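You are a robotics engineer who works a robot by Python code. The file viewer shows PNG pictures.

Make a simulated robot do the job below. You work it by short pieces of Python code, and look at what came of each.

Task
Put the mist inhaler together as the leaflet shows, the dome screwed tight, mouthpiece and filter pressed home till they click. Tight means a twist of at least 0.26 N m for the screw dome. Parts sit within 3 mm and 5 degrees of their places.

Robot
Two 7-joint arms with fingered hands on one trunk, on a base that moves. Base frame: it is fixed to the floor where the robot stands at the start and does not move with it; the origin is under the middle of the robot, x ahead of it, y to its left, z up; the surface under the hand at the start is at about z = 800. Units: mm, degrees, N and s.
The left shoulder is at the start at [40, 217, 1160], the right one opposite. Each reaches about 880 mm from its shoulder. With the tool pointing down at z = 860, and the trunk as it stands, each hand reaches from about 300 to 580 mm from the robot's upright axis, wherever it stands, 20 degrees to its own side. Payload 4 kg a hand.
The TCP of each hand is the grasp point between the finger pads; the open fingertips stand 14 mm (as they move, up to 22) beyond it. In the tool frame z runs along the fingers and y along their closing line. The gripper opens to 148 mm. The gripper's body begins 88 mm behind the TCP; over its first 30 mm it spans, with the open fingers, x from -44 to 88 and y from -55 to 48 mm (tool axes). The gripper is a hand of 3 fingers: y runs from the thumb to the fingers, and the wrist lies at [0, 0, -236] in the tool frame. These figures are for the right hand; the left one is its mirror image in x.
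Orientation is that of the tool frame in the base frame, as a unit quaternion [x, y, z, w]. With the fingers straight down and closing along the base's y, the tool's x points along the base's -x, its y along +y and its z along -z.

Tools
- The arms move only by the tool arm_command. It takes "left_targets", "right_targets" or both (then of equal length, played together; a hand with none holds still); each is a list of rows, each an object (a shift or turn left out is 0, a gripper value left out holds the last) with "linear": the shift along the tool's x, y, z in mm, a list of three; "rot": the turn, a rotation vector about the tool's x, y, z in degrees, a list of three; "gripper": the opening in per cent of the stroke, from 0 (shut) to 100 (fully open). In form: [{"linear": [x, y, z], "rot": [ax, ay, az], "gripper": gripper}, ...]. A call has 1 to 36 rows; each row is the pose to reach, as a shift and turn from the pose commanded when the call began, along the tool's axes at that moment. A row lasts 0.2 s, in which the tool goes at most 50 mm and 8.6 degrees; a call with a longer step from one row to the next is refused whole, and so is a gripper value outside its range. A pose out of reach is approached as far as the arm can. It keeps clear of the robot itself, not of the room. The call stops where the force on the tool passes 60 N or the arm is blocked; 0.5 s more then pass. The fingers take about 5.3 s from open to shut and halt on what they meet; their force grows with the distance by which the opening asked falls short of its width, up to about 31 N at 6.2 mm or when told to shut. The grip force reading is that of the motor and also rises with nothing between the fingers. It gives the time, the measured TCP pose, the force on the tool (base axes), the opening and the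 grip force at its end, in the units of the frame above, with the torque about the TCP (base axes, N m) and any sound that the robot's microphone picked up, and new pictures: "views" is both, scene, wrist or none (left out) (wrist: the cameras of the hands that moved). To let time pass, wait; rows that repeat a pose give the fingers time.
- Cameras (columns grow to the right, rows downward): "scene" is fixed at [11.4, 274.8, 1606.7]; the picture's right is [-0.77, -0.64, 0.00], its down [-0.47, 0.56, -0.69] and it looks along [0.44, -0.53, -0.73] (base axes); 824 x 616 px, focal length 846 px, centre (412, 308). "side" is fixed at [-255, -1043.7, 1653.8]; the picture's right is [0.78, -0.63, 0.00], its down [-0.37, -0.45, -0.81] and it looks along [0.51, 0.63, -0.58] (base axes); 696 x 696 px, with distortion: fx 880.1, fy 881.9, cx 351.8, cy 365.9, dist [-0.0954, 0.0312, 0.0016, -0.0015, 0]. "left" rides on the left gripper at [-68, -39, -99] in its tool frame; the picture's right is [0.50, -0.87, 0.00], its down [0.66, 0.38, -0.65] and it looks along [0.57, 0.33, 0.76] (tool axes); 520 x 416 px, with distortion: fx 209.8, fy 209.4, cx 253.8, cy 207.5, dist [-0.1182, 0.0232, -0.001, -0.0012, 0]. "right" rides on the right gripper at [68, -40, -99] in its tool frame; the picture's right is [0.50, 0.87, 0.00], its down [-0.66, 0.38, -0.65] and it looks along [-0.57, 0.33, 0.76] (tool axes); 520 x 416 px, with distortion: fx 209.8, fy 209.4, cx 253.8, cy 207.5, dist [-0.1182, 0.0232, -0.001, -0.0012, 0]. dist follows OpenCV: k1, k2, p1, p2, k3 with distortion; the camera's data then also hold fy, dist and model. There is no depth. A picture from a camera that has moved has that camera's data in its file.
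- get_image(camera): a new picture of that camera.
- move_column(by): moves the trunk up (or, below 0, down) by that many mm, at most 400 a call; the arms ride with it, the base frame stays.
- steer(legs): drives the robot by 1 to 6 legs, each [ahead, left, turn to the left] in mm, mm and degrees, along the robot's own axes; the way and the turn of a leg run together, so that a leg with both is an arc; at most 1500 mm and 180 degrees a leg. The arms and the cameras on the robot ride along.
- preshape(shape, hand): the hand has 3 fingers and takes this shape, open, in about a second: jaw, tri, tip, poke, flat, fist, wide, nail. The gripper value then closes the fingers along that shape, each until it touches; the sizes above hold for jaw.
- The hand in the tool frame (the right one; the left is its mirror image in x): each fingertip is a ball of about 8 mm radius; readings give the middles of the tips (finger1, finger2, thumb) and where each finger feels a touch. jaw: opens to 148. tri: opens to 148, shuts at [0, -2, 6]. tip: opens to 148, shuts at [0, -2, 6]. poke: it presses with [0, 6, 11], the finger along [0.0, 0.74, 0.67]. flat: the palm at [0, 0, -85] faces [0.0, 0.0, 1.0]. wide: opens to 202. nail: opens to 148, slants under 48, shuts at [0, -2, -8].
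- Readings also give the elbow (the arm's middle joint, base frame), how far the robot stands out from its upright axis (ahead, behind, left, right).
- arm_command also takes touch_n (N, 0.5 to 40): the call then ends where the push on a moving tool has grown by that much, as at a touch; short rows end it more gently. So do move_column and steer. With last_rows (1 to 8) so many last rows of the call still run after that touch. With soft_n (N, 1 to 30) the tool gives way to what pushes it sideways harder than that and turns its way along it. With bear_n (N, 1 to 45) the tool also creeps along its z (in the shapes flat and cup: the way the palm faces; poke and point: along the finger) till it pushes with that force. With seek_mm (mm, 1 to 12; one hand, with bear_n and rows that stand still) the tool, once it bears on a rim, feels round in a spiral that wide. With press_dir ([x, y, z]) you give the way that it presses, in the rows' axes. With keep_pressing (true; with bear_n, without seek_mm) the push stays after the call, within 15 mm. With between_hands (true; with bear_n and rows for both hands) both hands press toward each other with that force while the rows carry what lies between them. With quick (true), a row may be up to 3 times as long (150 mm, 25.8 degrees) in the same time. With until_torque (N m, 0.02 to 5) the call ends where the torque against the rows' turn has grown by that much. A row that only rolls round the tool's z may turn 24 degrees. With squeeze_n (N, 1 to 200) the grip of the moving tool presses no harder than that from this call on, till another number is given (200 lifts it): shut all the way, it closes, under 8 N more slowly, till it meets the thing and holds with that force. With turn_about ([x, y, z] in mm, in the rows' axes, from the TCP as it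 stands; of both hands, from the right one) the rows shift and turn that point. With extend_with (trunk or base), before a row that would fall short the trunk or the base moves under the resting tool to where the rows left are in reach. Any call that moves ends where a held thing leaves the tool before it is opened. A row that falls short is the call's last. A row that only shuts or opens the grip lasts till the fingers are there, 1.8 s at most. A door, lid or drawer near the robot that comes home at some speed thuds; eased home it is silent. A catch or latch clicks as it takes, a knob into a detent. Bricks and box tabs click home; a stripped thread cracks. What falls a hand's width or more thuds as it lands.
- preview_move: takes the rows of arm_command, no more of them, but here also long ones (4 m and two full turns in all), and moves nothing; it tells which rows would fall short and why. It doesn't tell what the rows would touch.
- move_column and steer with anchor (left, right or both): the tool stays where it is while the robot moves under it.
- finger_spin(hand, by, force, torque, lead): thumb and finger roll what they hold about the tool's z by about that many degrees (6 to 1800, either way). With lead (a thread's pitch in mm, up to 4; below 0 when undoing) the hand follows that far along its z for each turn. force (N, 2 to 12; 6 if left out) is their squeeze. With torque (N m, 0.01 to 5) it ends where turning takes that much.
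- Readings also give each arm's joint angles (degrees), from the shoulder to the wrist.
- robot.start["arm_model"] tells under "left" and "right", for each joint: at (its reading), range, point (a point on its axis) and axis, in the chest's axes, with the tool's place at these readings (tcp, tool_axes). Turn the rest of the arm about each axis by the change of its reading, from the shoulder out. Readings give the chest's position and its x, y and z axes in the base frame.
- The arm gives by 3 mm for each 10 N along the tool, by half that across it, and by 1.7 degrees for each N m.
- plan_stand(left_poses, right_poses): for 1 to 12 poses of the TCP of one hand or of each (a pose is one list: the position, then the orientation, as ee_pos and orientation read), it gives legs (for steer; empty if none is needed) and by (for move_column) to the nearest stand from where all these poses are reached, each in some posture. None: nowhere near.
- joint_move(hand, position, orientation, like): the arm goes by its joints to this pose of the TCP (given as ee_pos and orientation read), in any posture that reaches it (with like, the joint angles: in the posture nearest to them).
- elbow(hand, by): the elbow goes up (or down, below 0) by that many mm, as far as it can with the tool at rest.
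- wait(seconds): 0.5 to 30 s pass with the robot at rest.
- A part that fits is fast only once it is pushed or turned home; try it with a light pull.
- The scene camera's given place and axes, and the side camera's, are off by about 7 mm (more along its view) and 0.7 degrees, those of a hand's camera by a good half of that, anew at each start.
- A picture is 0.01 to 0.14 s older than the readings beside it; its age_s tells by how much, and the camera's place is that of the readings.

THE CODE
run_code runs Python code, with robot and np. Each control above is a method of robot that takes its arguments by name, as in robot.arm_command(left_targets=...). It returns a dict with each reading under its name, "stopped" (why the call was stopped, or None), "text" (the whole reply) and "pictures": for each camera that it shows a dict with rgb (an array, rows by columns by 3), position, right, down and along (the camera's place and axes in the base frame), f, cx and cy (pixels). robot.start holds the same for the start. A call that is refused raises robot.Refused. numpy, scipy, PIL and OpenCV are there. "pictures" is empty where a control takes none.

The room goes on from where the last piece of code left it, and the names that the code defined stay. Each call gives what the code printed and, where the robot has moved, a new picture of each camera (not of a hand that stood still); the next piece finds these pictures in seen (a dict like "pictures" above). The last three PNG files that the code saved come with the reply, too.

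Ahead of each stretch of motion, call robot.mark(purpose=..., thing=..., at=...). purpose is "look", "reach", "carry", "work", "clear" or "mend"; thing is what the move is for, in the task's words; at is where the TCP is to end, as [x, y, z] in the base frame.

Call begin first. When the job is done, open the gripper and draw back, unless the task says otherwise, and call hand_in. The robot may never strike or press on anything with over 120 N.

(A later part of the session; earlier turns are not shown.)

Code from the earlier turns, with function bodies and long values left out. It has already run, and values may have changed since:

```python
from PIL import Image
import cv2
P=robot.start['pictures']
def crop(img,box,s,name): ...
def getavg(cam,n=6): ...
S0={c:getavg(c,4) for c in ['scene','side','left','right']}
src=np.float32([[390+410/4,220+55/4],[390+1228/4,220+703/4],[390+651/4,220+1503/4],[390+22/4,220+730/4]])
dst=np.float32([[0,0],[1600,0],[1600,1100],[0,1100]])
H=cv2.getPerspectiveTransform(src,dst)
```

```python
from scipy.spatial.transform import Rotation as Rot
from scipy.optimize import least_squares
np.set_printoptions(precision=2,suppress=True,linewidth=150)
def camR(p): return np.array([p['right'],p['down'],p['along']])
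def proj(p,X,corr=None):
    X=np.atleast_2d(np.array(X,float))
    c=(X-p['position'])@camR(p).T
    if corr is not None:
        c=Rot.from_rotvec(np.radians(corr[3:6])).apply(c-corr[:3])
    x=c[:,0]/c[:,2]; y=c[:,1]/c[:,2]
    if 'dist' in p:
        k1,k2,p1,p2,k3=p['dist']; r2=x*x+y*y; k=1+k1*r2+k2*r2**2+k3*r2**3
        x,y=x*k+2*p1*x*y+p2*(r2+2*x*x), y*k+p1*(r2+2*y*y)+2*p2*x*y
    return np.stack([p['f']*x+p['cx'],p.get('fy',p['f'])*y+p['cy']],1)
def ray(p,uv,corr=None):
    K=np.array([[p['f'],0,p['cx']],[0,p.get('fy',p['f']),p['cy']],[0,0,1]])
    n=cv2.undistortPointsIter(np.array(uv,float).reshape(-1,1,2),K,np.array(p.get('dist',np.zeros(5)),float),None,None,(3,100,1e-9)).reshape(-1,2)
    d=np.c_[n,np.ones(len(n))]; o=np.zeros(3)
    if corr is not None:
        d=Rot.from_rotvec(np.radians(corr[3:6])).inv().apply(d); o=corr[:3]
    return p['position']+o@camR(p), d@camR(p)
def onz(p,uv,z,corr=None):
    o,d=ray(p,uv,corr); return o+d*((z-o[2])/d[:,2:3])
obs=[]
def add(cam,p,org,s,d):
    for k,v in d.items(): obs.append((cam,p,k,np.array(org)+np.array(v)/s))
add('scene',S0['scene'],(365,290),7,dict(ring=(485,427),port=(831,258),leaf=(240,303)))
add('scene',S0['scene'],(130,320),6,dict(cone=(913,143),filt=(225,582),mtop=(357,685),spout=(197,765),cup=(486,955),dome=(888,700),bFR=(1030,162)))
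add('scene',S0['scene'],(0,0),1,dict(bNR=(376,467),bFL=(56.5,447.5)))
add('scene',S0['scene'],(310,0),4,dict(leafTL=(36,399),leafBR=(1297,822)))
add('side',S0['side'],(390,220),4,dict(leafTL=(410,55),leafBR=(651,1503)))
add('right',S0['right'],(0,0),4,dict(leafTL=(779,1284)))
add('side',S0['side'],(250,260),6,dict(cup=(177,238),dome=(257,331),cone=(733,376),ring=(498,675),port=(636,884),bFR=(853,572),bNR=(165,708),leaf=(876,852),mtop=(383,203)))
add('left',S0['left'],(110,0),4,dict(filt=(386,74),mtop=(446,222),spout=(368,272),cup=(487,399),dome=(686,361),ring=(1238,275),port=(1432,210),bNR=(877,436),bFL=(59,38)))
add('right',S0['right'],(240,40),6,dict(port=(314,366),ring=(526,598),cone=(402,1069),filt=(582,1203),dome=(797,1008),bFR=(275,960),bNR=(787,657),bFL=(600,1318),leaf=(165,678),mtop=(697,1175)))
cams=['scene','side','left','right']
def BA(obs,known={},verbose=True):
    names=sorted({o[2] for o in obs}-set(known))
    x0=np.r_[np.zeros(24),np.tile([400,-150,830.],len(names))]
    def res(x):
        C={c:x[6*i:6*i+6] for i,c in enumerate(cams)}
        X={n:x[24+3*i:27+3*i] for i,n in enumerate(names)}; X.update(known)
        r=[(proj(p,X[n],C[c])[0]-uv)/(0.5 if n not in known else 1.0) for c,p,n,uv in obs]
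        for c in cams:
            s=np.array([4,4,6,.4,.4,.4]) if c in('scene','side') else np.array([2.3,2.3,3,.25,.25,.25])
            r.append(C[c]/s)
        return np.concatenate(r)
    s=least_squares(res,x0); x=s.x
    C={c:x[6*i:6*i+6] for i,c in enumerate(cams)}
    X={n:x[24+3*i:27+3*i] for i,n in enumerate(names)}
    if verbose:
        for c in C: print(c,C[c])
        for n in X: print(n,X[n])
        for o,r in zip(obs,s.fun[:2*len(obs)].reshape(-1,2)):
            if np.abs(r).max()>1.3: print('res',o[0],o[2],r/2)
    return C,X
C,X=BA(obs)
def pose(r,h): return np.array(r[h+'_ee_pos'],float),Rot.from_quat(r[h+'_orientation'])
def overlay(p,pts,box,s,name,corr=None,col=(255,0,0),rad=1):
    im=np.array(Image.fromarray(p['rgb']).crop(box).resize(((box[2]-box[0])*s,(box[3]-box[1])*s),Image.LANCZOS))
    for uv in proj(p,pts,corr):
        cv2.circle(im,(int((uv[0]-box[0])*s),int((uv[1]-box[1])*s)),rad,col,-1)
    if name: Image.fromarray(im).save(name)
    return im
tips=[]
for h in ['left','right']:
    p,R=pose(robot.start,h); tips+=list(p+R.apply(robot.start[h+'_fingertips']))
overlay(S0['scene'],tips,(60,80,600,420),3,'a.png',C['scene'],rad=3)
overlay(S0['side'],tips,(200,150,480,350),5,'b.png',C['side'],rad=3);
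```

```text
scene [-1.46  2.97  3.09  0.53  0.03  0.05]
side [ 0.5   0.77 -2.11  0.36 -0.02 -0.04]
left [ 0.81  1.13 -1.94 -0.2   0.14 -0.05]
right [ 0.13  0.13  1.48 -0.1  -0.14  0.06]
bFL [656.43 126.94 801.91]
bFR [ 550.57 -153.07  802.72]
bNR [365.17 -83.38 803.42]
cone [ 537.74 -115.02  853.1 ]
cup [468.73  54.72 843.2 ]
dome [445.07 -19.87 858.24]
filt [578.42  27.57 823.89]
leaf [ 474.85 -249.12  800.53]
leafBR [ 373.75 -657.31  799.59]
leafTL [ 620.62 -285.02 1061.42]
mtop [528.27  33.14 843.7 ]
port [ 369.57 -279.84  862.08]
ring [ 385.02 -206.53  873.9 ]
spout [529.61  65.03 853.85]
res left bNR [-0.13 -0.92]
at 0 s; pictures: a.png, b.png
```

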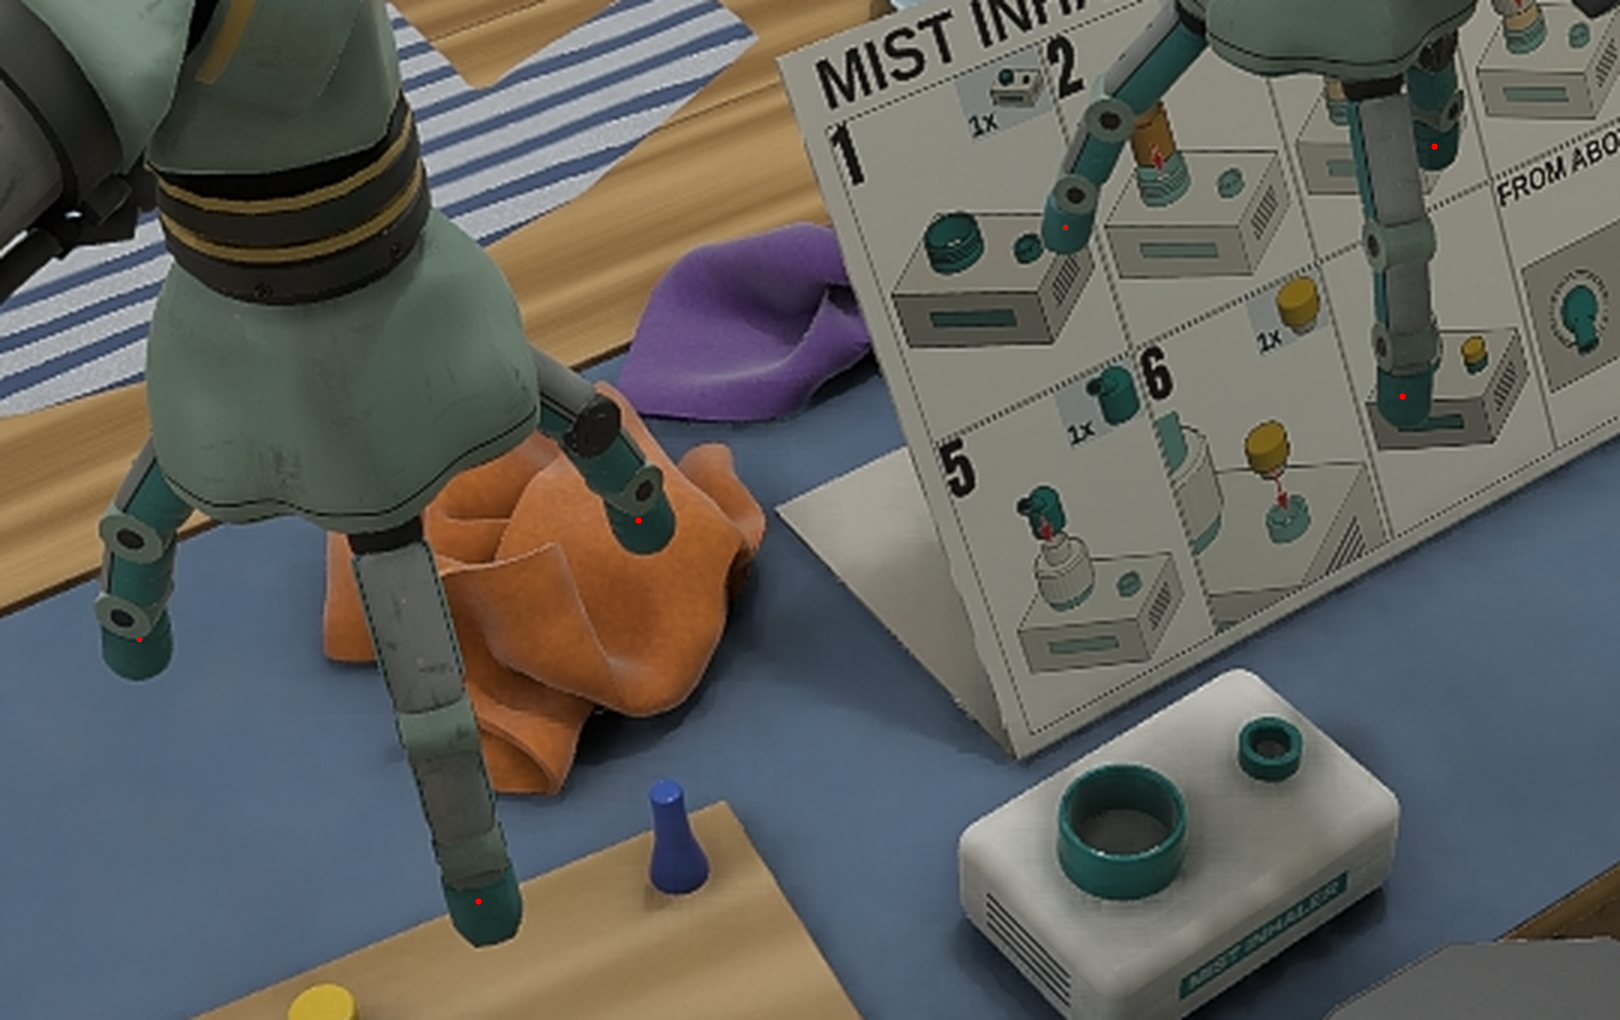

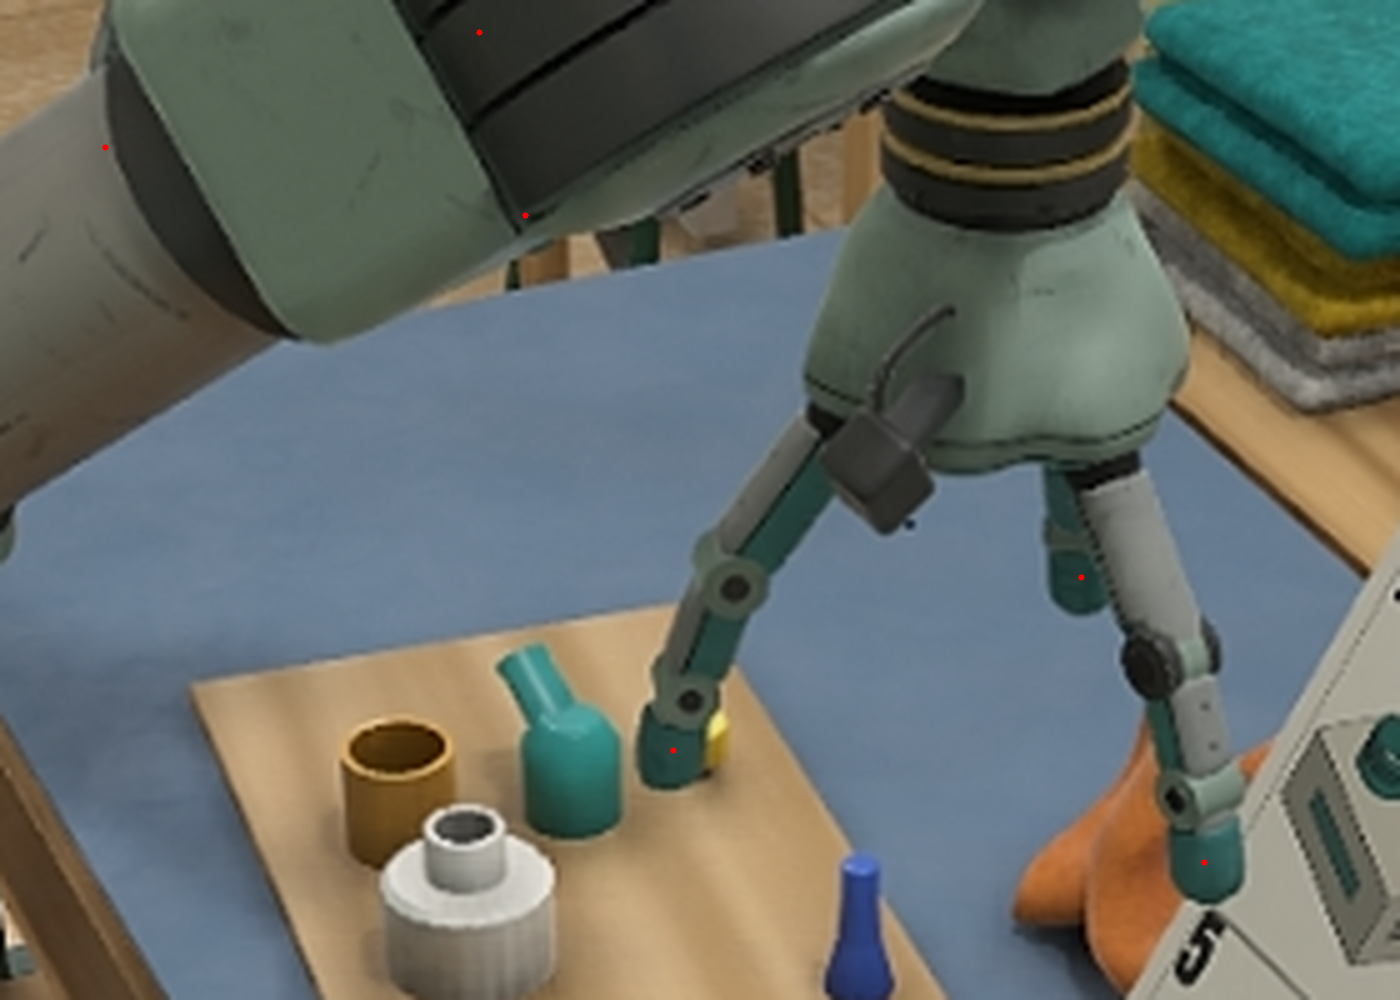

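```python
def Rdown(yaw): return Rot.from_euler('z',yaw,degrees=True)*Rot.from_quat([0,1,0,0])
def rowto(p0,R0,p,R,g=None):
    d={'linear':[float(v) for v in R0.inv().apply(np.array(p,float)-p0)],'rot':[float(v) for v in (R0.inv()*R).as_rotvec(degrees=True)]}
    if g is not None: d['gripper']=float(g)
    return d
T=dict(cup=[469,55,840],cone=[538,-115,855],dome=[445,-20,835],mouth=[528,33,830],filt=[578,28,823],ring=[385,-206,890],ringhi=[385,-206,980],port=[370,-280,872])
for h in ['left','right']:
    p0,R0=pose(robot.start,h)
    for k,v in T.items():
        r=robot.preview_move(**{h+'_targets':[rowto(p0,R0,v,Rdown(0))]})
        print(h,k,r['text'][:400])
for h in ['left','right']:
    print(h,robot.plan_stand(**{h+'_poses':[v+list(Rdown(0).as_quat()) for v in T.values()]})['text'])
```

```text
left cup every row is in reach
left fingertips at the last pose, as now bent (base frame): [[539.0, 97.0, 834.0], [397.0, 97.0, 834.0], [468.0, -26.0, 835.0]]
left cone every row is in reach
left fingertips at the last pose, as now bent (base frame): [[608.0, -73.0, 850.0], [466.0, -73.0, 850.0], [537.0, -196.0, 850.0]]
left dome every row is in reach
left fingertips at the last pose, as now bent (base frame): [[515.0, 22.0, 830.0], [373.0, 22.0, 830.0], [444.0, -101.0, 830.0]]
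left mouth every row is in reach
left fingertips at the last pose, as now bent (base frame): [[598.0, 75.0, 825.0], [456.0, 75.0, 825.0], [527.0, -48.0, 825.0]]
left filt every row is in reach
left fingertips at the last pose, as now bent (base frame): [[648.0, 70.0, 818.0], [506.0, 70.0, 818.0], [577.0, -53.0, 818.0]]
left ring every row is in reach
left fingertips at the last pose, as now bent (base frame): [[455.0, -164.0, 885.0], [313.0, -164.0, 885.0], [385.0, -287.0, 885.0]]
left ringhi every row is in reach
left fingertips at the last pose, as now bent (base frame): [[455.0, -164.0, 975.0], [313.0, -164.0, 975.0], [385.0, -287.0, 975.0]]
left port left hand would fall short: row 1 (row 1: joint 2 at its end (1 is at the shoulder); short by 56.0 mm and 0.0 degrees; no clear posture reaches the last pose from here; it does with the base -71.0 mm ahead and -71.0 to the left; it does with the tool turned by [-15.0, 0.0, 0.0] degrees about the base axes; with extend_with the robot looks for a place from which the rows are in reach)
left fingerti
right cup right hand would fall short: row 1 (row 1: joint 1, 2 at its end (1 is at the shoulder); short by 233.0 mm and 0.0 degrees; another posture of the arm reaches the last pose; with extend_with the robot looks for a place from which the rows are in reach)
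right fingertips at the last pose, as now bent (base frame): [[396.0, 97.0, 836.0], [538.0, 97.0, 836.0], [467.0, -26.0, 836.0]]
right cone right hand would fall short: row 1 (row 1: joint 1, 2 at its end (1 is at the shoulder); short by 111.0 mm and 0.0 degrees; another posture of the arm reaches the last pose; with extend_with the robot looks for a place from which the rows are in reach)
right fingertips at the last pose, as now bent (base frame): [[465.0, -73.0, 851.0], [607.0, -73.0, 851.0], [537.0, -196.0, 851.0]]
right dome right hand would fall short: row 1 (row 1: joint 1, 2 at its end (1 is at the shoulder); short by 164.0 mm and 0.0 degrees; the last pose is in reach with the trunk moved by 50.0 mm; with extend_with the robot looks for a place from which the rows are in reach)
right fingertips at the last pose, as now bent (base frame): [[372.0, 22.0, 831.0], [514.0, 22.0, 831.0], [443.0, -101.0, 831.0]]
right mouth right hand would fall short: row 1 (row 1: joint 1, 2 at its end (1 is at the shoulder); short by 235.0 mm and 0.0 degrees; the last pose is in reach with the trunk moved by 50.0 mm; with extend_with the robot looks for a place from which the rows are in reach)
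right fingertips at the last pose, as now bent (base frame): [[455.0, 75.0, 826.0], [597.0, 75.0, 826.0], [526.0, -48.0, 826.0]]
right filt right hand would fall short: row 1 (row 1: joint 1, 2 at its end (1 is at the shoulder); short by 254.0 mm and 0.0 degrees; another posture of the arm reaches the last pose; with extend_with the robot looks for a place from which the rows are in reach)
right fingertips at the last pose, as now bent (base frame): [[505.0, 70.0, 819.0], [647.0, 70.0, 819.0], [576.0, -53.0, 819.0]]
right ring every row is in reach
right fingertips at the last pose, as now bent (base frame): [[313.0, -164.0, 886.0], [455.0, -164.0, 886.0], [384.0, -287.0, 886.0]]
right ringhi every row is in reach
right fingertips at the last pose, as now bent (base frame): [[312.0, -164.0, 976.0], [454.0, -164.0, 976.0], [384.0, -287.0, 976.0]]
right port every row is in reach
right fingertips at the last pose, as now bent (base frame): [[298.0, -238.0, 868.0], [440.0, -238.0, 868.0], [369.0, -361.0, 868.0]]
left legs: [[0.0, -75.0, 0.0], [0.0, 0.0, -15.0]]
by: 0.0
right legs: [[75.0, 150.0, 0.0]]
by: 0.0
at 0 s; pictures: scene, side
```

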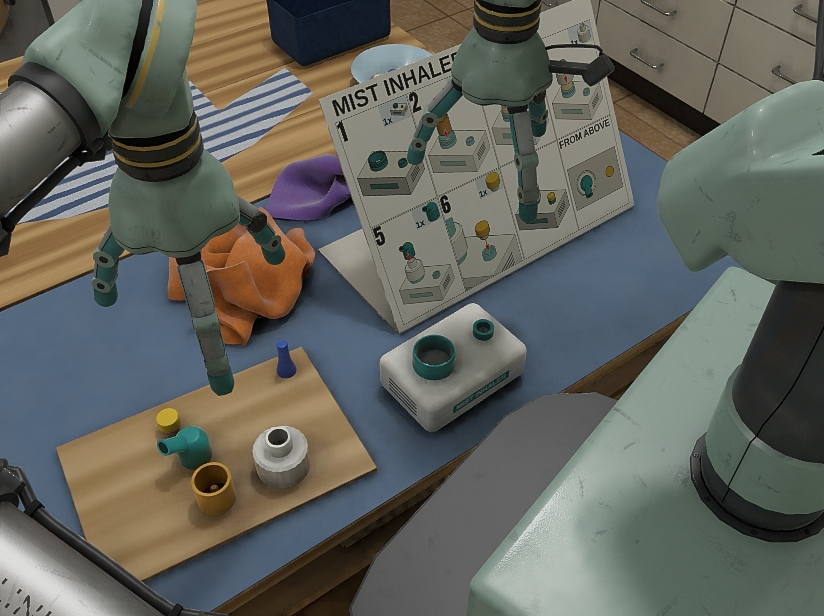

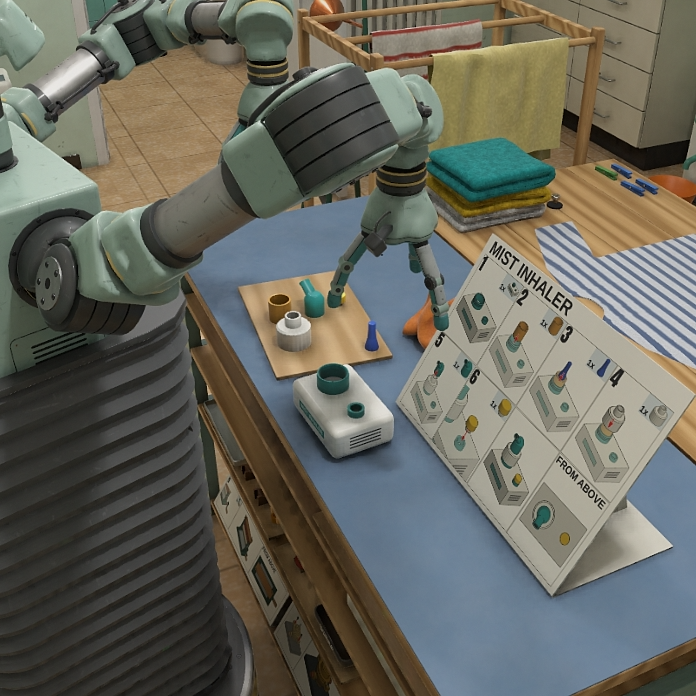

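```python
def circ(c,r,z=None,n=48):
    a=np.linspace(0,2*np.pi,n,endpoint=False)
    return np.c_[c[0]+r*np.cos(a),c[1]+r*np.sin(a),np.full(n,c[2] if z is None else z)]
zb=802.7
M=[circ(X['cup'],21),circ(X['cup'],17.5),circ(X['cup'],21,zb),
   circ(X['dome'],13.5),circ(X['dome'],29.5,838),circ(X['dome'],29.5,zb),
   circ(X['cone'],6,n=16),circ(X['cone'],11.5,zb,24),
   circ(X['filt'],13,n=24),circ(X['filt'],13,812,24),
   circ(X['mtop'],17.5,zb),circ(X['mtop'],17.5,833),circ(X['mtop'],10.5,n=24),
   circ(X['ring'],24.5),circ(X['ring'],21.5),circ(X['ring'],24.5,850),
   circ(X['port'],13,n=24),circ(X['port'],8.5,n=24),circ(X['port'],13,850,n=24)]
M=np.vstack(M)
overlay(S0['scene'],M,(130,320,330,530),6,'a.png',C['scene'],rad=2)
overlay(S0['side'],M,(250,260,410,470),6,'b.png',C['side'],rad=2)
overlay(S0['scene'],M,(365,290,545,445),7,'c.png',C['scene'],rad=2);
```

```text
at 0 s; pictures: a.png, b.png, c.png
```

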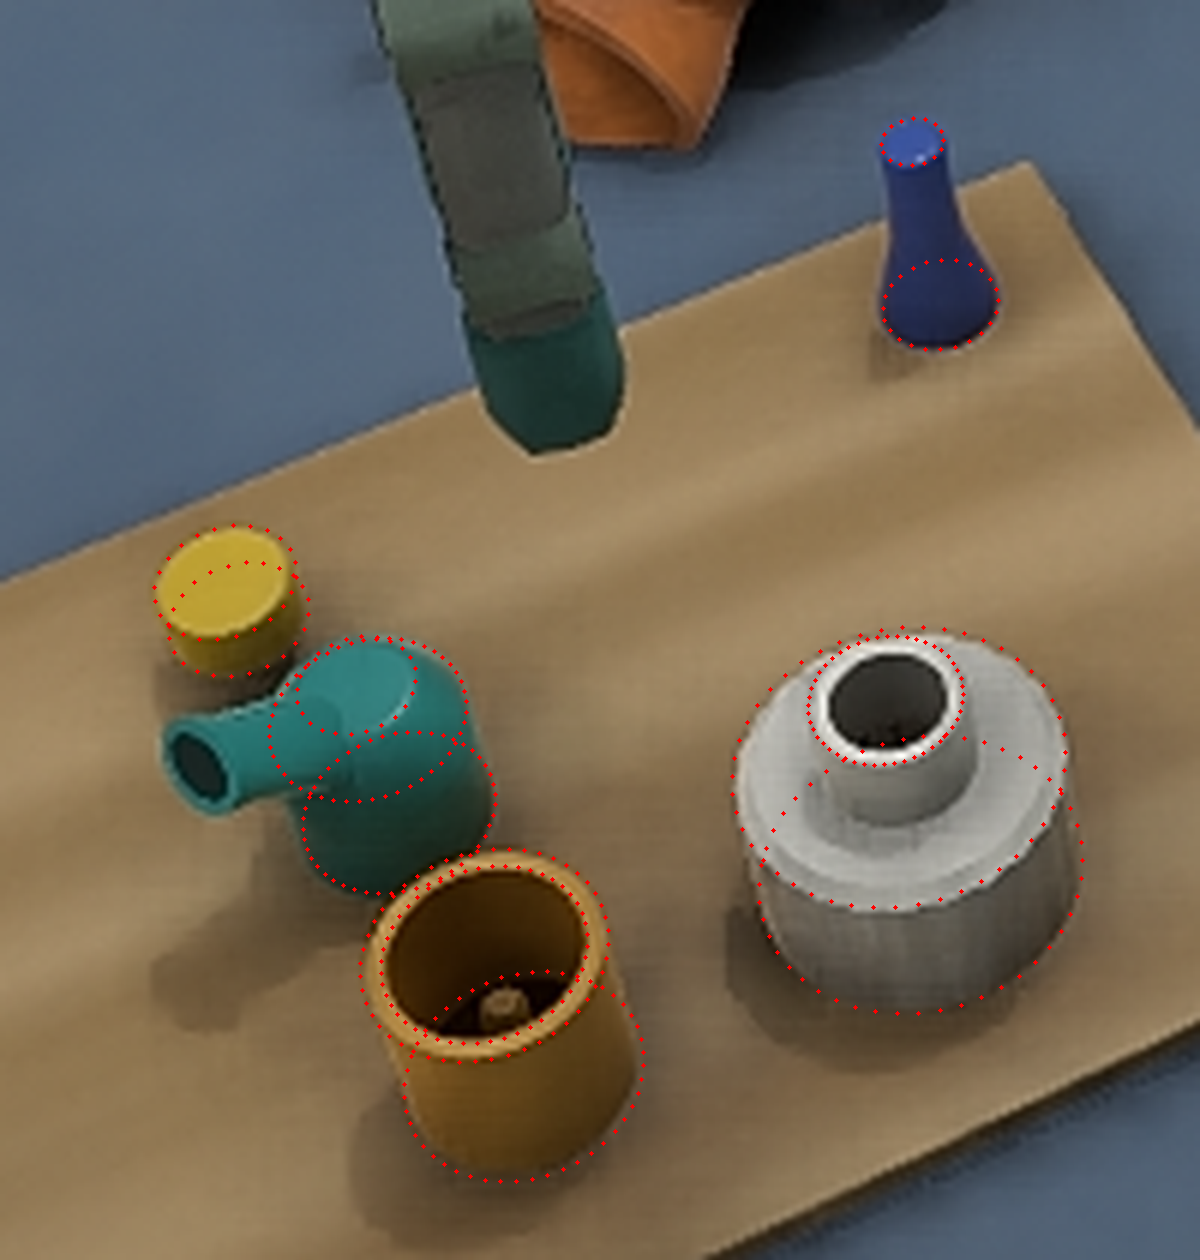

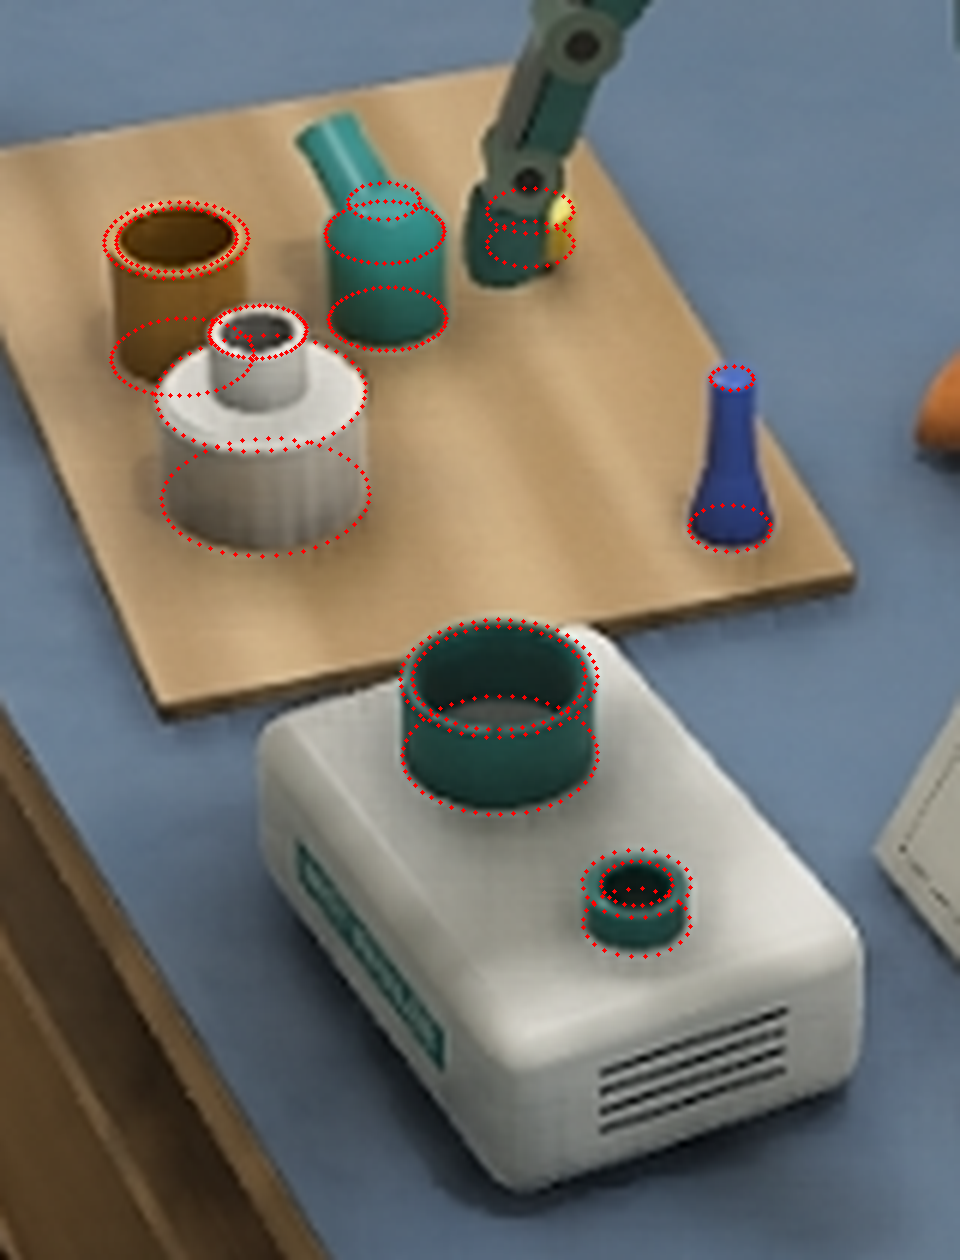

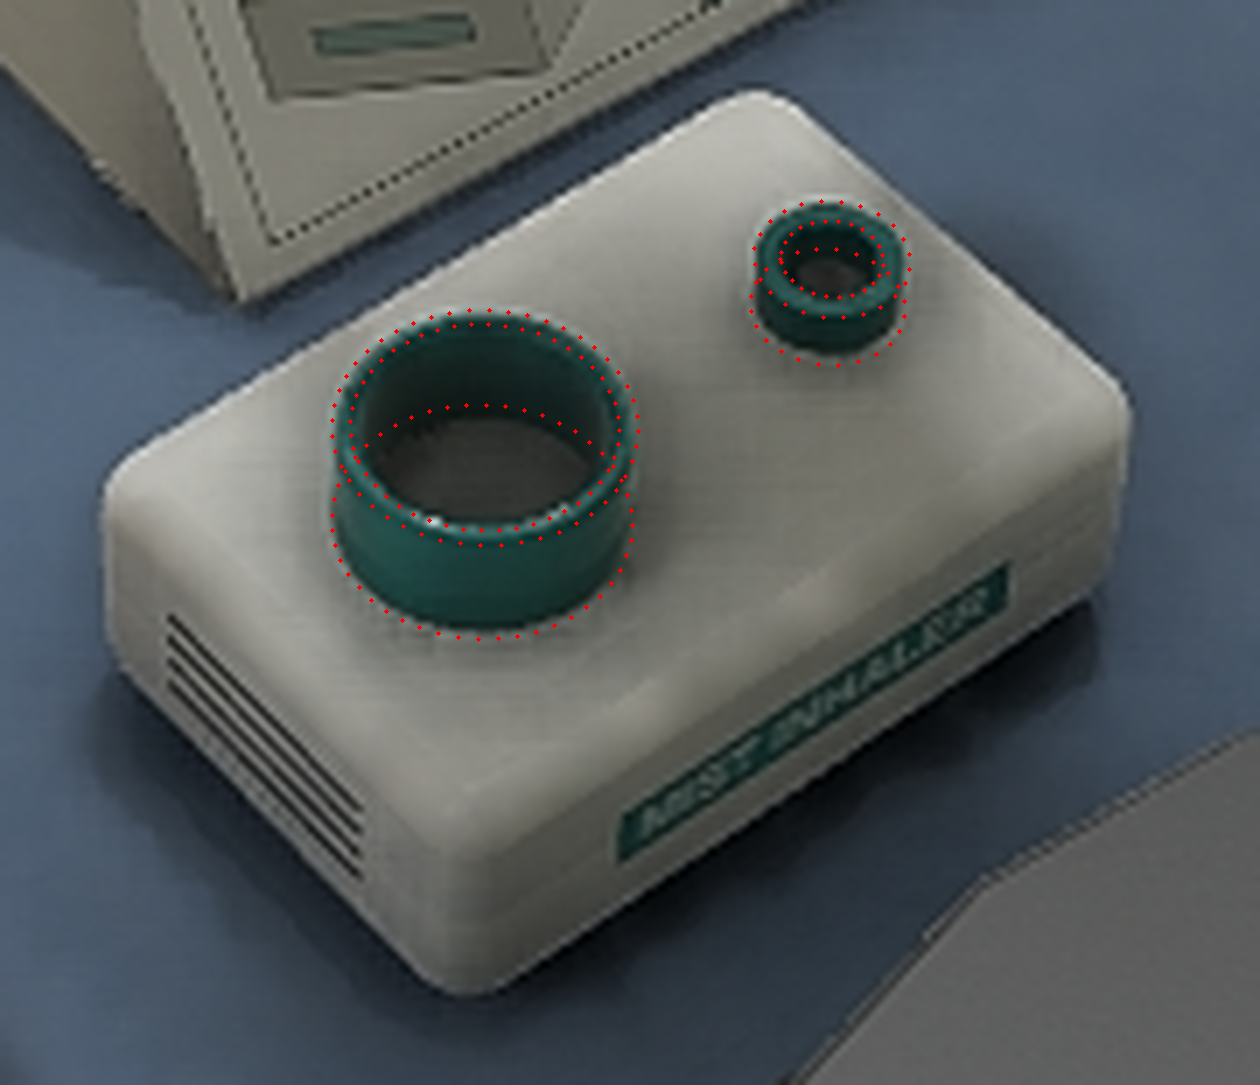

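```python
E=onz(S0['scene'],[(240,595),(450,463),(600,370),(690,313)],798,C['scene']); print(E)
d=(E[-1]-E[0])[:2]; d/=np.linalg.norm(d); print('edge dir',d,'dist',abs(d[0]*E[0][1]-d[1]*E[0][0]))
AM=robot.start['arm_model']
def fk(h,q):
    m=AM[h]; R=Rot.identity(); t=np.zeros(3); pts=[]
    for i in range(7):
        a=np.array(m['axis'][i]); p=np.array(m['point'][i]); pts.append(R.apply(p)+t)
        Ri=Rot.from_rotvec(a/np.linalg.norm(a)*np.radians(q[i]-m['at'][i]))
        t=R.apply(p-Ri.apply(p))+t; R=R*Ri
    return R.apply(m['tcp'])+t, R*Rot.from_matrix(np.array(m['tool_axes']).T), np.array(pts)
def ik(h,p,R,q0,stand=(0,0,0)):
    Rs=Rot.from_euler('z',stand[2],degrees=True)
    pc=Rs.inv().apply(np.array(p,float)-[stand[0],stand[1],0])-np.array(robot.start['chest position']); Rc=Rs.inv()*R
    lo,hi=np.array(AM[h]['range']).T
    def f(q):
        a,b,_=fk(h,q); return np.r_[a-pc,3*(b.inv()*Rc).as_rotvec(degrees=True),0.02*(q-q0)]
    s=least_squares(f,np.clip(q0,lo+1,hi-1),bounds=(lo,hi))
    el=Rs.apply(fk(h,s.x)[2][3]+robot.start['chest position'])+[stand[0],stand[1],0]
    return s.x,np.linalg.norm(s.fun[:6]),el
u=(X['port']-X['ring'])*[1,1,0]; u/=np.linalg.norm(u); uyaw=np.degrees(np.arctan2(u[1],u[0]))+90; print(u,uyaw)
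Rhold=Rot.from_euler('z',uyaw,degrees=True)*Rot.from_euler('x',48,degrees=True)*Rdown(0)
for st in [(-28,-115,0),(-25,-100,-13),(-35,-150,0),(0,0,-20)]:
    print(st)
    for k,v in T.items():
        q,e,el=ik('left',v,Rdown(0),np.array(AM['left']['at']),st); print('  ',k,q.round(),round(e,1),el.round())
    ph=X['ring']+u*95; ph[2]=850
    for pp in [ph,ph+u*40+[0,0,50]]:
        q,e,el=ik('right',pp,Rhold,np.array(AM['right']['at']),st); print('   R',q.round(),round(e,1),el.round())
```

```text
[[ 373.18  109.88  798.  ]
 [ 308.73 -142.38  798.  ]
 [ 250.95 -362.71  798.  ]
 [ 211.66 -518.19  798.  ]]
edge dir [-0.25 -0.97] dist 334.05517319081986
[-0.21 -0.98 -0.  ] -11.900943728690123
(-28, -115, 0)
   cup [  82.   36.  -94.   99. -128.   99.  -56.] 0.0 [ 322.  290. 1115.]
   cone [  84.    6.  -94.   66. -125.  101.  -61.] 0.0 [ 376.  110. 1122.]
   dome [  80.   27.  -93.  101. -131.  102.  -46.] 0.0 [ 346.  239. 1103.]
   mouth [  82.   27.  -94.   82. -126.   98.  -65.] 0.0 [ 347.  241. 1111.]
   filt [  82.   20.  -94.   64. -123.   96.  -75.] 0.0 [ 361.  197. 1107.]
   ring [  85.    0.  -90.   95. -130.  110.  -31.] 0.0 [ 376.   73. 1127.]
   ringhi [  95.    0.  -86.   94. -123.  115.  -34.] 0.0 [ 375.   72. 1193.]
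   port [  83.  -11.  -92.   83. -131.  108.  -30.] 0.0 [ 361.   -1. 1117.]
   R [-66. 129.  19. 121.  28.  14.  31.] 0.3 [ 238. -612. 1231.]
   R [-65. 108.  37. 122. -55.  31. 103.] 0.0 [ 140. -674. 1194.]
(-25, -100, -13)
   cup [  81.   52.  -93.  111. -130.   99.  -47.] 0.0 [ 361.  309. 1118.]
   cone [  83.   23.  -92.   82. -127.  102.  -50.] 0.0 [ 424.  139. 1119.]
   dome [  79.   42.  -92.  113. -133.  102.  -37.] 0.0 [ 391.  252. 1102.]
   mouth [  80.   45.  -93.   96. -127.   97.  -55.] 0.0 [ 385.  268. 1113.]
   filt [  81.   39.  -93.   81. -125.   96.  -63.] 0.0 [ 399.  236. 1109.]
   ring [  83.   13.  -88.  104. -133.  112.  -22.] 0.0 [ 425.   71. 1119.]
   ringhi [  93.   13.  -84.  104. -125.  118.  -25.] 0.0 [ 426.   69. 1184.]
   port [  82.    1.  -90.   92. -134.  110.  -22.] 0.0 [ 409.   -3. 1109.]
   R [-66. 147.  20. 114.  34.  22.  27.] 17.1 [ 210. -572. 1263.]
   R [-66. 133.  32. 112. -17.  30.  69.] 0.1 [ 149. -626. 1244.]
(-35, -150, 0)
   cup [  82.   40.  -94.   98. -127.   98.  -61.] 0.0 [ 302.  275. 1119.]
   cone [  84.   11.  -94.   68. -125.  101.  -63.] 0.0 [ 367.  104. 1123.]
   dome [  81.   31.  -94.  102. -130.  101.  -50.] 0.0 [ 327.  231. 1107.]
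   mouth [  82.   31.  -94.   80. -125.   97.  -69.] 0.0 [ 331.  225. 1113.]
   filt [  82.   23.  -94.   62. -122.   96.  -79.] 0.0 [ 349.  180. 1108.]
   ring [  85.    6.  -90.   99. -130.  110.  -32.] 0.0 [ 369.   73. 1127.]
   ringhi [  94.    6.  -86.   98. -123.  116.  -35.] 0.0 [ 370.   72. 1192.]
   port [  83.   -6.  -91.   89. -132.  108.  -30.] 0.0 [ 362.   -1. 1115.]
   R [-66. 140.  15. 122.  68.  19.  -5.] 0.2 [ 274. -598. 1250.]
   R [-66. 115.  36. 124. -53.  22. 109.] 0.0 [ 170. -690. 1209.]
(0, 0, -20)
   cup [  78.   47.  -91.  118. -134.  103.  -31.] 0.0 [ 444.  332. 1104.]
   cone [  82.   19.  -91.   82. -129.  104.  -40.] 0.0 [ 473.  156. 1113.]
   dome [  77.   35.  -90.  115. -137.  107.  -24.] 0.0 [ 463.  258. 1087.]
   mouth [  79.   42.  -91.  102. -131.  100.  -40.] 0.0 [ 456.  300. 1103.]
   filt [  79.   38.  -92.   89. -128.   98.  -49.] 0.0 [ 462.  278. 1103.]
   ring [  83.    5.  -88.   95. -134.  113.  -17.] 0.0 [ 453.   65. 1117.]
   ringhi [  93.    4.  -84.   95. -126.  119.  -20.] 0.0 [ 454.   63. 1183.]
   port [  82.   -7.  -90.   79. -133.  109.  -19.] 0.0 [ 418.   -5. 1112.]
   R [-66. 147.  16. 103.  15.  39.  30.] 14.4 [ 175. -499. 1262.]
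   R [-66. 135.  28.  98. -17.  51.  51.] 0.1 [ 117. -539. 1246.]
at 0 s; pictures: none, as the robot has not moved
```

```python
def ikpath(h,pa,Ra,pb,Rb,q,st,n=12):
    for t in np.linspace(0,1,n+1)[1:]:
        R=Ra*Rot.from_rotvec((Ra.inv()*Rb).as_rotvec()*t)
        q,e,el=ik(h,pa+(pb-pa)*t,R,q,st)
    return q,e,el
pR,RR=pose(robot.start,'right')
for st in [(-25,-100,0),(-20,-80,0)]:
  for az in [-12,-30,5]:
    for tilt in [30,38,46]:
        Rh=Rot.from_euler('z',az,degrees=True)*Rot.from_euler('x',tilt,degrees=True)*Rdown(0)
        ph=X['ring']+u*95; ph[2]=850
        sh=np.array([st[0],st[1],0])
        q,e,el=ikpath('right',pR+sh,RR,ph,Rh,np.array(AM['right']['at']),st)
        r=robot.preview_move(right_targets=[rowto(pR,RR,ph-sh,Rh)])
        print(st,az,tilt,q.round(),round(e,1),el.round(),r['text'][:110].split('\n')[0])
```

```text
(-25, -100, 0) -12 30 [-66. 126.  32. 125. -94.  26. 153.] 0.0 [ 234. -602. 1232.] every row is in reach
(-25, -100, 0) -12 38 [-66. 124.  28. 123. -70.  16. 130.] 0.0 [ 221. -613. 1225.] every row is in reach
(-25, -100, 0) -12 46 [-66. 124.  22. 121.  -8.  13.  66.] 0.2 [ 219. -615. 1223.] every row is in reach
(-25, -100, 0) -30 30 [ -66.  123.   33.  127. -102.   26.  172.] 21.3 [ 220. -614. 1226.] right hand would fall short: row 1 (row 1: joint 1, 7 at its end (1 is at the shoulder); short by 38.0 mm and 
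(-25, -100, 0) -30 38 [ -66.  120.   29.  127. -101.   14.  172.] 19.1 [ 203. -626. 1217.] right hand would fall short: row 1 (row 1: joint 1, 7 at its end (1 is at the shoulder); short by 34.0 mm and 
(-25, -100, 0) -30 46 [-61. 134.   6. 131. -54. -26. 146.] 0.1 [ 253. -577. 1259.] every row is in reach
(-25, -100, 0) 5 30 [-66. 130.  32. 118. -66.  32. 109.] 0.0 [ 252. -585. 1240.] every row is in reach
(-25, -100, 0) 5 38 [-66. 130.  27. 115. -38.  29.  81.] 0.0 [ 249. -589. 1237.] every row is in reach
(-25, -100, 0) 5 46 [-66. 133.  19. 111.  -6.  34.  46.] 0.1 [ 258. -579. 1239.] every row is in reach
(-20, -80, 0) -12 30 [-66. 121.  33. 125. -92.  30. 145.] 0.0 [ 216. -600. 1222.] every row is in reach
(-20, -80, 0) -12 38 [-66. 119.  30. 123. -70.  21. 124.] 0.0 [ 202. -610. 1214.] every row is in reach
(-20, -80, 0) -12 46 [-66. 118.  24. 120. -26.  18.  79.] 0.1 [ 199. -613. 1211.] every row is in reach
(-20, -80, 0) -30 30 [ -66.  118.   34.  128. -107.   30.  172.] 15.0 [ 201. -611. 1215.] right hand would fall short: row 1 (row 1: joint 1, 7 at its end (1 is at the shoulder); short by 25.0 mm and 
(-20, -80, 0) -30 38 [ -66.  115.   30.  128. -106.   18.  172.] 12.3 [ 181. -623. 1205.] every row is in reach
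(-20, -80, 0) -30 46 [ -66.  113.   24.  128. -104.    5.  172.] 9.3 [ 171. -629. 1199.] every row is in reach
(-20, -80, 0) 5 30 [-66. 126.  33. 118. -68.  36. 106.] 0.0 [ 238. -583. 1231.] every row is in reach
(-20, -80, 0) 5 38 [-66. 125.  28. 114. -44.  34.  82.] 0.0 [ 234. -587. 1228.] every row is in reach
(-20, -80, 0) 5 46 [-66. 128.  21. 110. -16.  36.  51.] 0.0 [ 243. -579. 1231.] every row is in reach
at 0 s; pictures: scene, side
```

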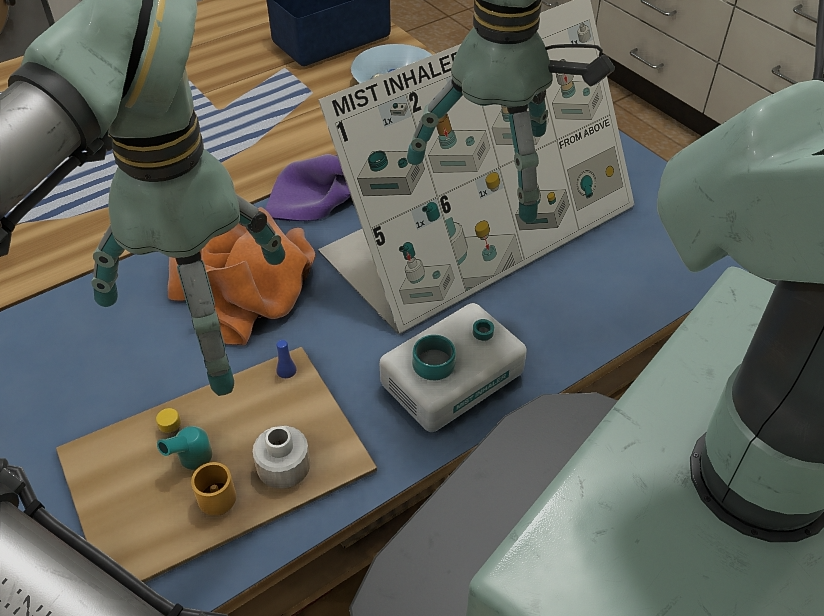

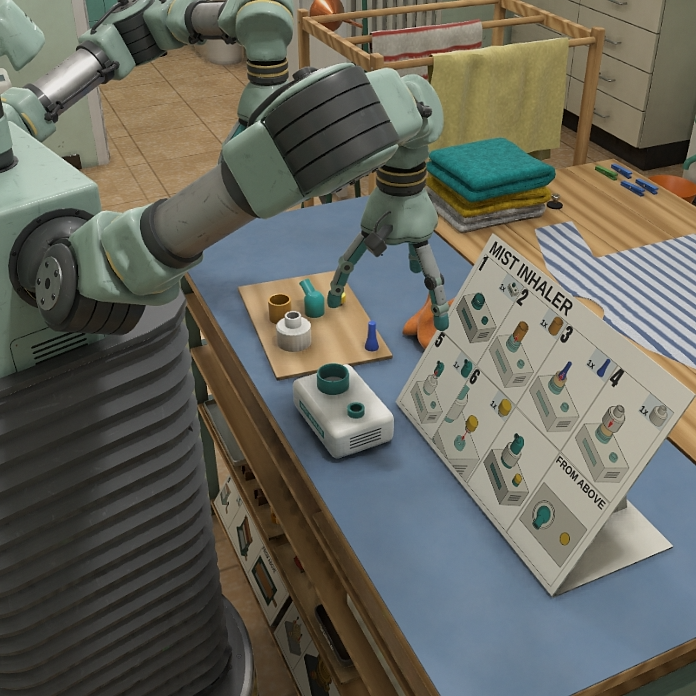

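```python
LOG=[]
def show(r,hs=('left','right')):
    global last
    last=r; LOG.append(r)
    print('t',r['time'],'stopped',r['stopped'])
    for h in hs:
        p,R=pose(r,h)
        e=(R*Rdown(0).inv()).as_euler('zyx',degrees=True)
        print(' ',h,p,'yaw,ty,tx',e,'F',r[h+'_wrist_force'],'T',r[h+'_ft_torque'],'open',r[h+'_opening'],'gf',r[h+'_gripper_force'])
        print('     tips',r[h+'_fingertips'],'q',r[h+'_joint angles'])
    for k in r:
        if k not in robot.start: print('  *',k,r[k])
robot.mark(purpose='reach',thing='medicine cup',at=[428,-65,1098])
r=robot.steer(legs=[[-24,-90,0]]); show(r); print(r['text'])
```

```text
t 2.0 stopped None
  left [ 428.9  -62.4 1097.7] yaw,ty,tx [-0.23  0.   -0.  ] F [-0.9, -1.0, 0.9] T [-0.04, 0.05, -0.02] open 148.1 gf 0.1
     tips [[-71.1, 40.6, 6.2], [71.3, 40.8, 6.5], [0.4, -82.3, 5.8]] q [108.9, 16.5, -83.7, 95.3, -113.8, 123.8, -51.7]
  right [ 378.7 -408.3 1064.2] yaw,ty,tx [-0.11 -0.    0.11] F [-0.2, -0.4, 0.1] T [-0.05, 0.0, -0.01] open 147.9 gf 0.0
     tips [[71.3, 40.7, 5.6], [-71.4, 41.9, 6.0], [0.2, -82.2, 6.1]] q [-26.2, 133.2, 27.9, 115.7, -80.4, 82.7, 106.3]
time: 2.0
left_ee_pos: [428.9, -62.4, 1097.7]
left_orientation: [0.002, 1.0, 0.0, 0.0]
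left_wrist_force: [-0.9, -1.0, 0.9]
left_ft_torque: [-0.04, 0.05, -0.02]
left_opening: 148.1
left_gripper_force: 0.1
left_shape: jaw
left_fingertips: [[-71.1, 40.6, 6.2], [71.3, 40.8, 6.5], [0.4, -82.3, 5.8]]
left_joint angles: [108.9, 16.5, -83.7, 95.3, -113.8, 123.8, -51.7]
left_elbow: [353.8, 203.1, 1281.9]
right_ee_pos: [378.7, -408.3, 1064.2]
right_orientation: [0.001, 1.0, 0.001, 0.0]
right_wrist_force: [-0.2, -0.4, 0.1]
right_ft_torque: [-0.05, 0.0, -0.01]
right_opening: 147.9
right_gripper_force: 0.0
right_shape: jaw
right_fingertips: [[71.3, 40.7, 5.6], [-71.4, 41.9, 6.0], [0.2, -82.2, 6.1]]
right_joint angles: [-26.2, 133.2, 27.9, 115.7, -80.4, 82.7, 106.3]
right_elbow: [151.9, -563.6, 1381.7]
trunk travel left (down, up): [-331.0, 175.0]
robot x, y, heading: [-24.9, -85.5, -0.3]
stands out: [547.0, 276.0, 353.0, 554.0]
chest position: [-18.5, -86.8, 1160.6]
chest axes: [[1.0, -0.0031, -0.0046], [0.0031, 1.0, -0.0002], [0.0046, 0.0001, 1.0]]
at 2 s; pictures: scene, right, left, side
```

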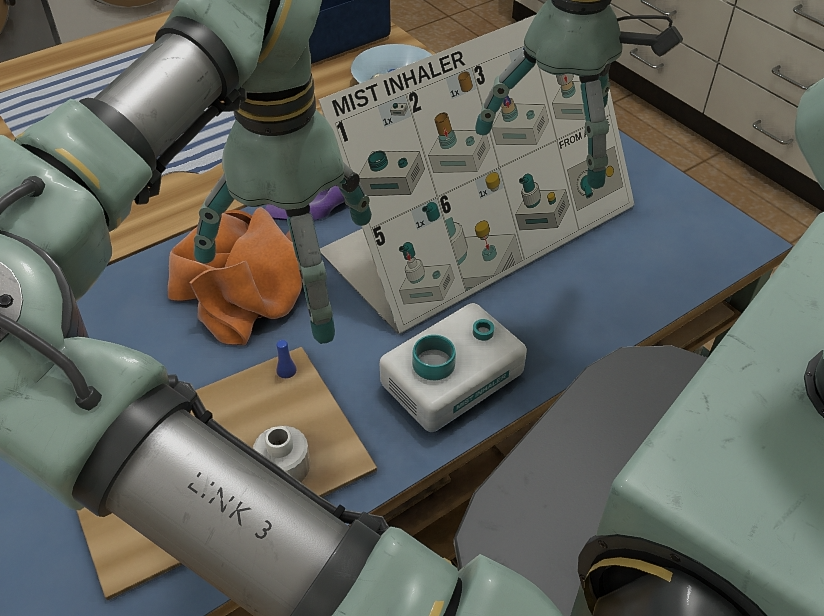

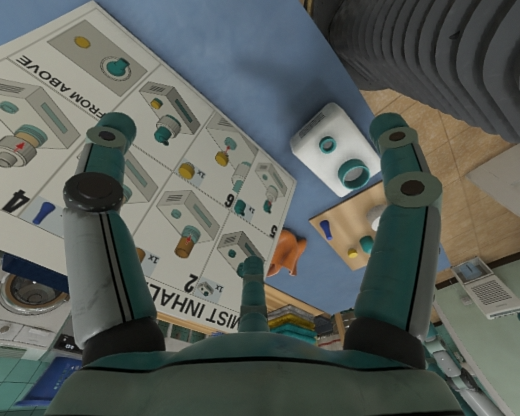

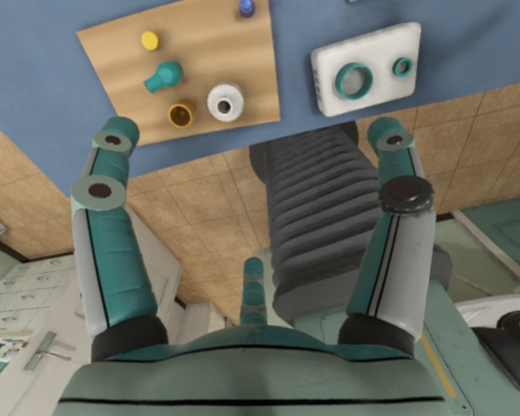

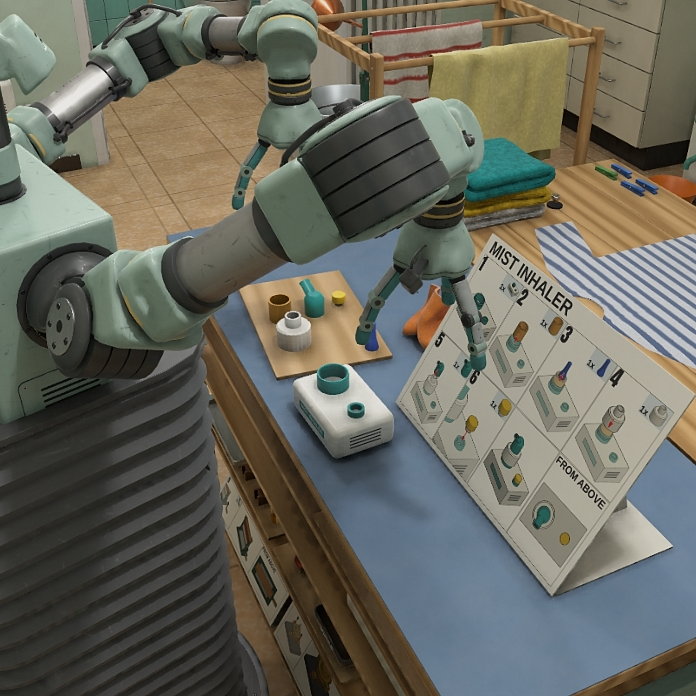

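```python
S1={c:seen[c] for c in seen}
cmd={h:pose(last,h) for h in ['left','right']}
grip={'left':100.,'right':100.}
def smooth(t): return t*t*(3-2*t)
def bez(P,t):
    P=[np.array(p,float) for p in P]
    while len(P)>1: P=[a+(b-a)*t for a,b in zip(P,P[1:])]
    return P[0]
def path(h,p,R=None,g=None,n=10,via=(),rfrac=1.0,gfrac=1.0):
    p0,R0=cmd[h]; R=R0 if R is None else R; rv=(R0.inv()*R).as_rotvec(); out=[]
    for i in range(1,n+1):
        t=i/n
        out.append((bez([p0,*via,p],smooth(t)),R0*Rot.from_rotvec(rv*smooth(min(1,t/rfrac))),None if g is None else grip[h]+(g-grip[h])*min(1,t/gfrac)))
    return out
def rows(h,pl): return [rowto(*cmd[h],p,R,g) for p,R,g in pl]
def run(left=None,right=None,**kw):
    a={}; pls={h:pl for h,pl in (('left',left),('right',right)) if pl is not None}
    for h,pl in pls.items(): a[h+'_targets']=rows(h,pl)
    r=robot.arm_command(**a,**kw)
    for h,pl in pls.items():
        if r['stopped'] or 'bear_n' in kw or 'soft_n' in kw: cmd[h]=pose(r,h)
        else: cmd[h]=(np.array(pl[-1][0],float),pl[-1][1])
        if pl[-1][2] is not None: grip[h]=pl[-1][2]
    show(r,list(pls)); return r
def prev(left=None,right=None):
    a={h+'_targets':rows(h,pl) for h,pl in (('left',left),('right',right)) if pl is not None}
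    t=robot.preview_move(**a)['text']; print(t); return t.startswith('every row is in reach')
Rh=Rot.from_euler('z',-4,degrees=True)*Rot.from_euler('x',45,degrees=True)*Rdown(0)
pready=X['ring']+u*125; pready[2]=880
pl=path('left',[X['cup'][0],X['cup'][1],885],Rdown(25),41,18,via=[[X['cup'][0],X['cup'][1],1000]])
pr=path('right',pready,Rh,33,18)
if prev(pl,pr):
    robot.mark(purpose='reach',thing='medicine cup',at=[469,55,885])
    r=run(pl,pr)
```

```text
every row is in reach
left fingertips at the last pose, as now bent (base frame): [[513.0, 122.0, 880.0], [384.0, 62.0, 880.0], [501.0, -19.0, 880.0]]
right fingertips at the last pose, as now bent (base frame): [[290.0, -292.0, 906.0], [431.0, -302.0, 906.0], [354.0, -384.0, 819.0]]
t 6.9 stopped None
  left [466.5  55.2 886.1] yaw,ty,tx [24.96  0.25  0.06] F [-0.4, 0.2, 0.3] T [0.02, -0.01, -0.03] open 59.5 gf 0.0
     tips [[-32.9, 19.0, 5.9], [32.4, 18.9, 6.0], [-0.5, -37.4, 6.6]] q [84.4, 33.6, -88.6, 102.8, -129.8, 108.7, -30.6]
  right [ 358.2 -329.5  880.1] yaw,ty,tx [-2.74 -2.99 44.75] F [0.5, 0.4, 0.4] T [-0.03, 0.04, -0.01] open 48.7 gf 0.0
     tips [[28.0, 15.7, 5.7], [-27.3, 16.5, 5.7], [-0.1, -33.0, 6.7]] q [-61.0, 112.7, 29.3, 117.2, -46.6, 37.1, 84.9]
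  * left joints allow a turn about the tool's z of [150.0, -220.0]
  * right joints allow a turn about the tool's z of [170.0, -260.0]
at 7 s; pictures: scene, right, left, side
```

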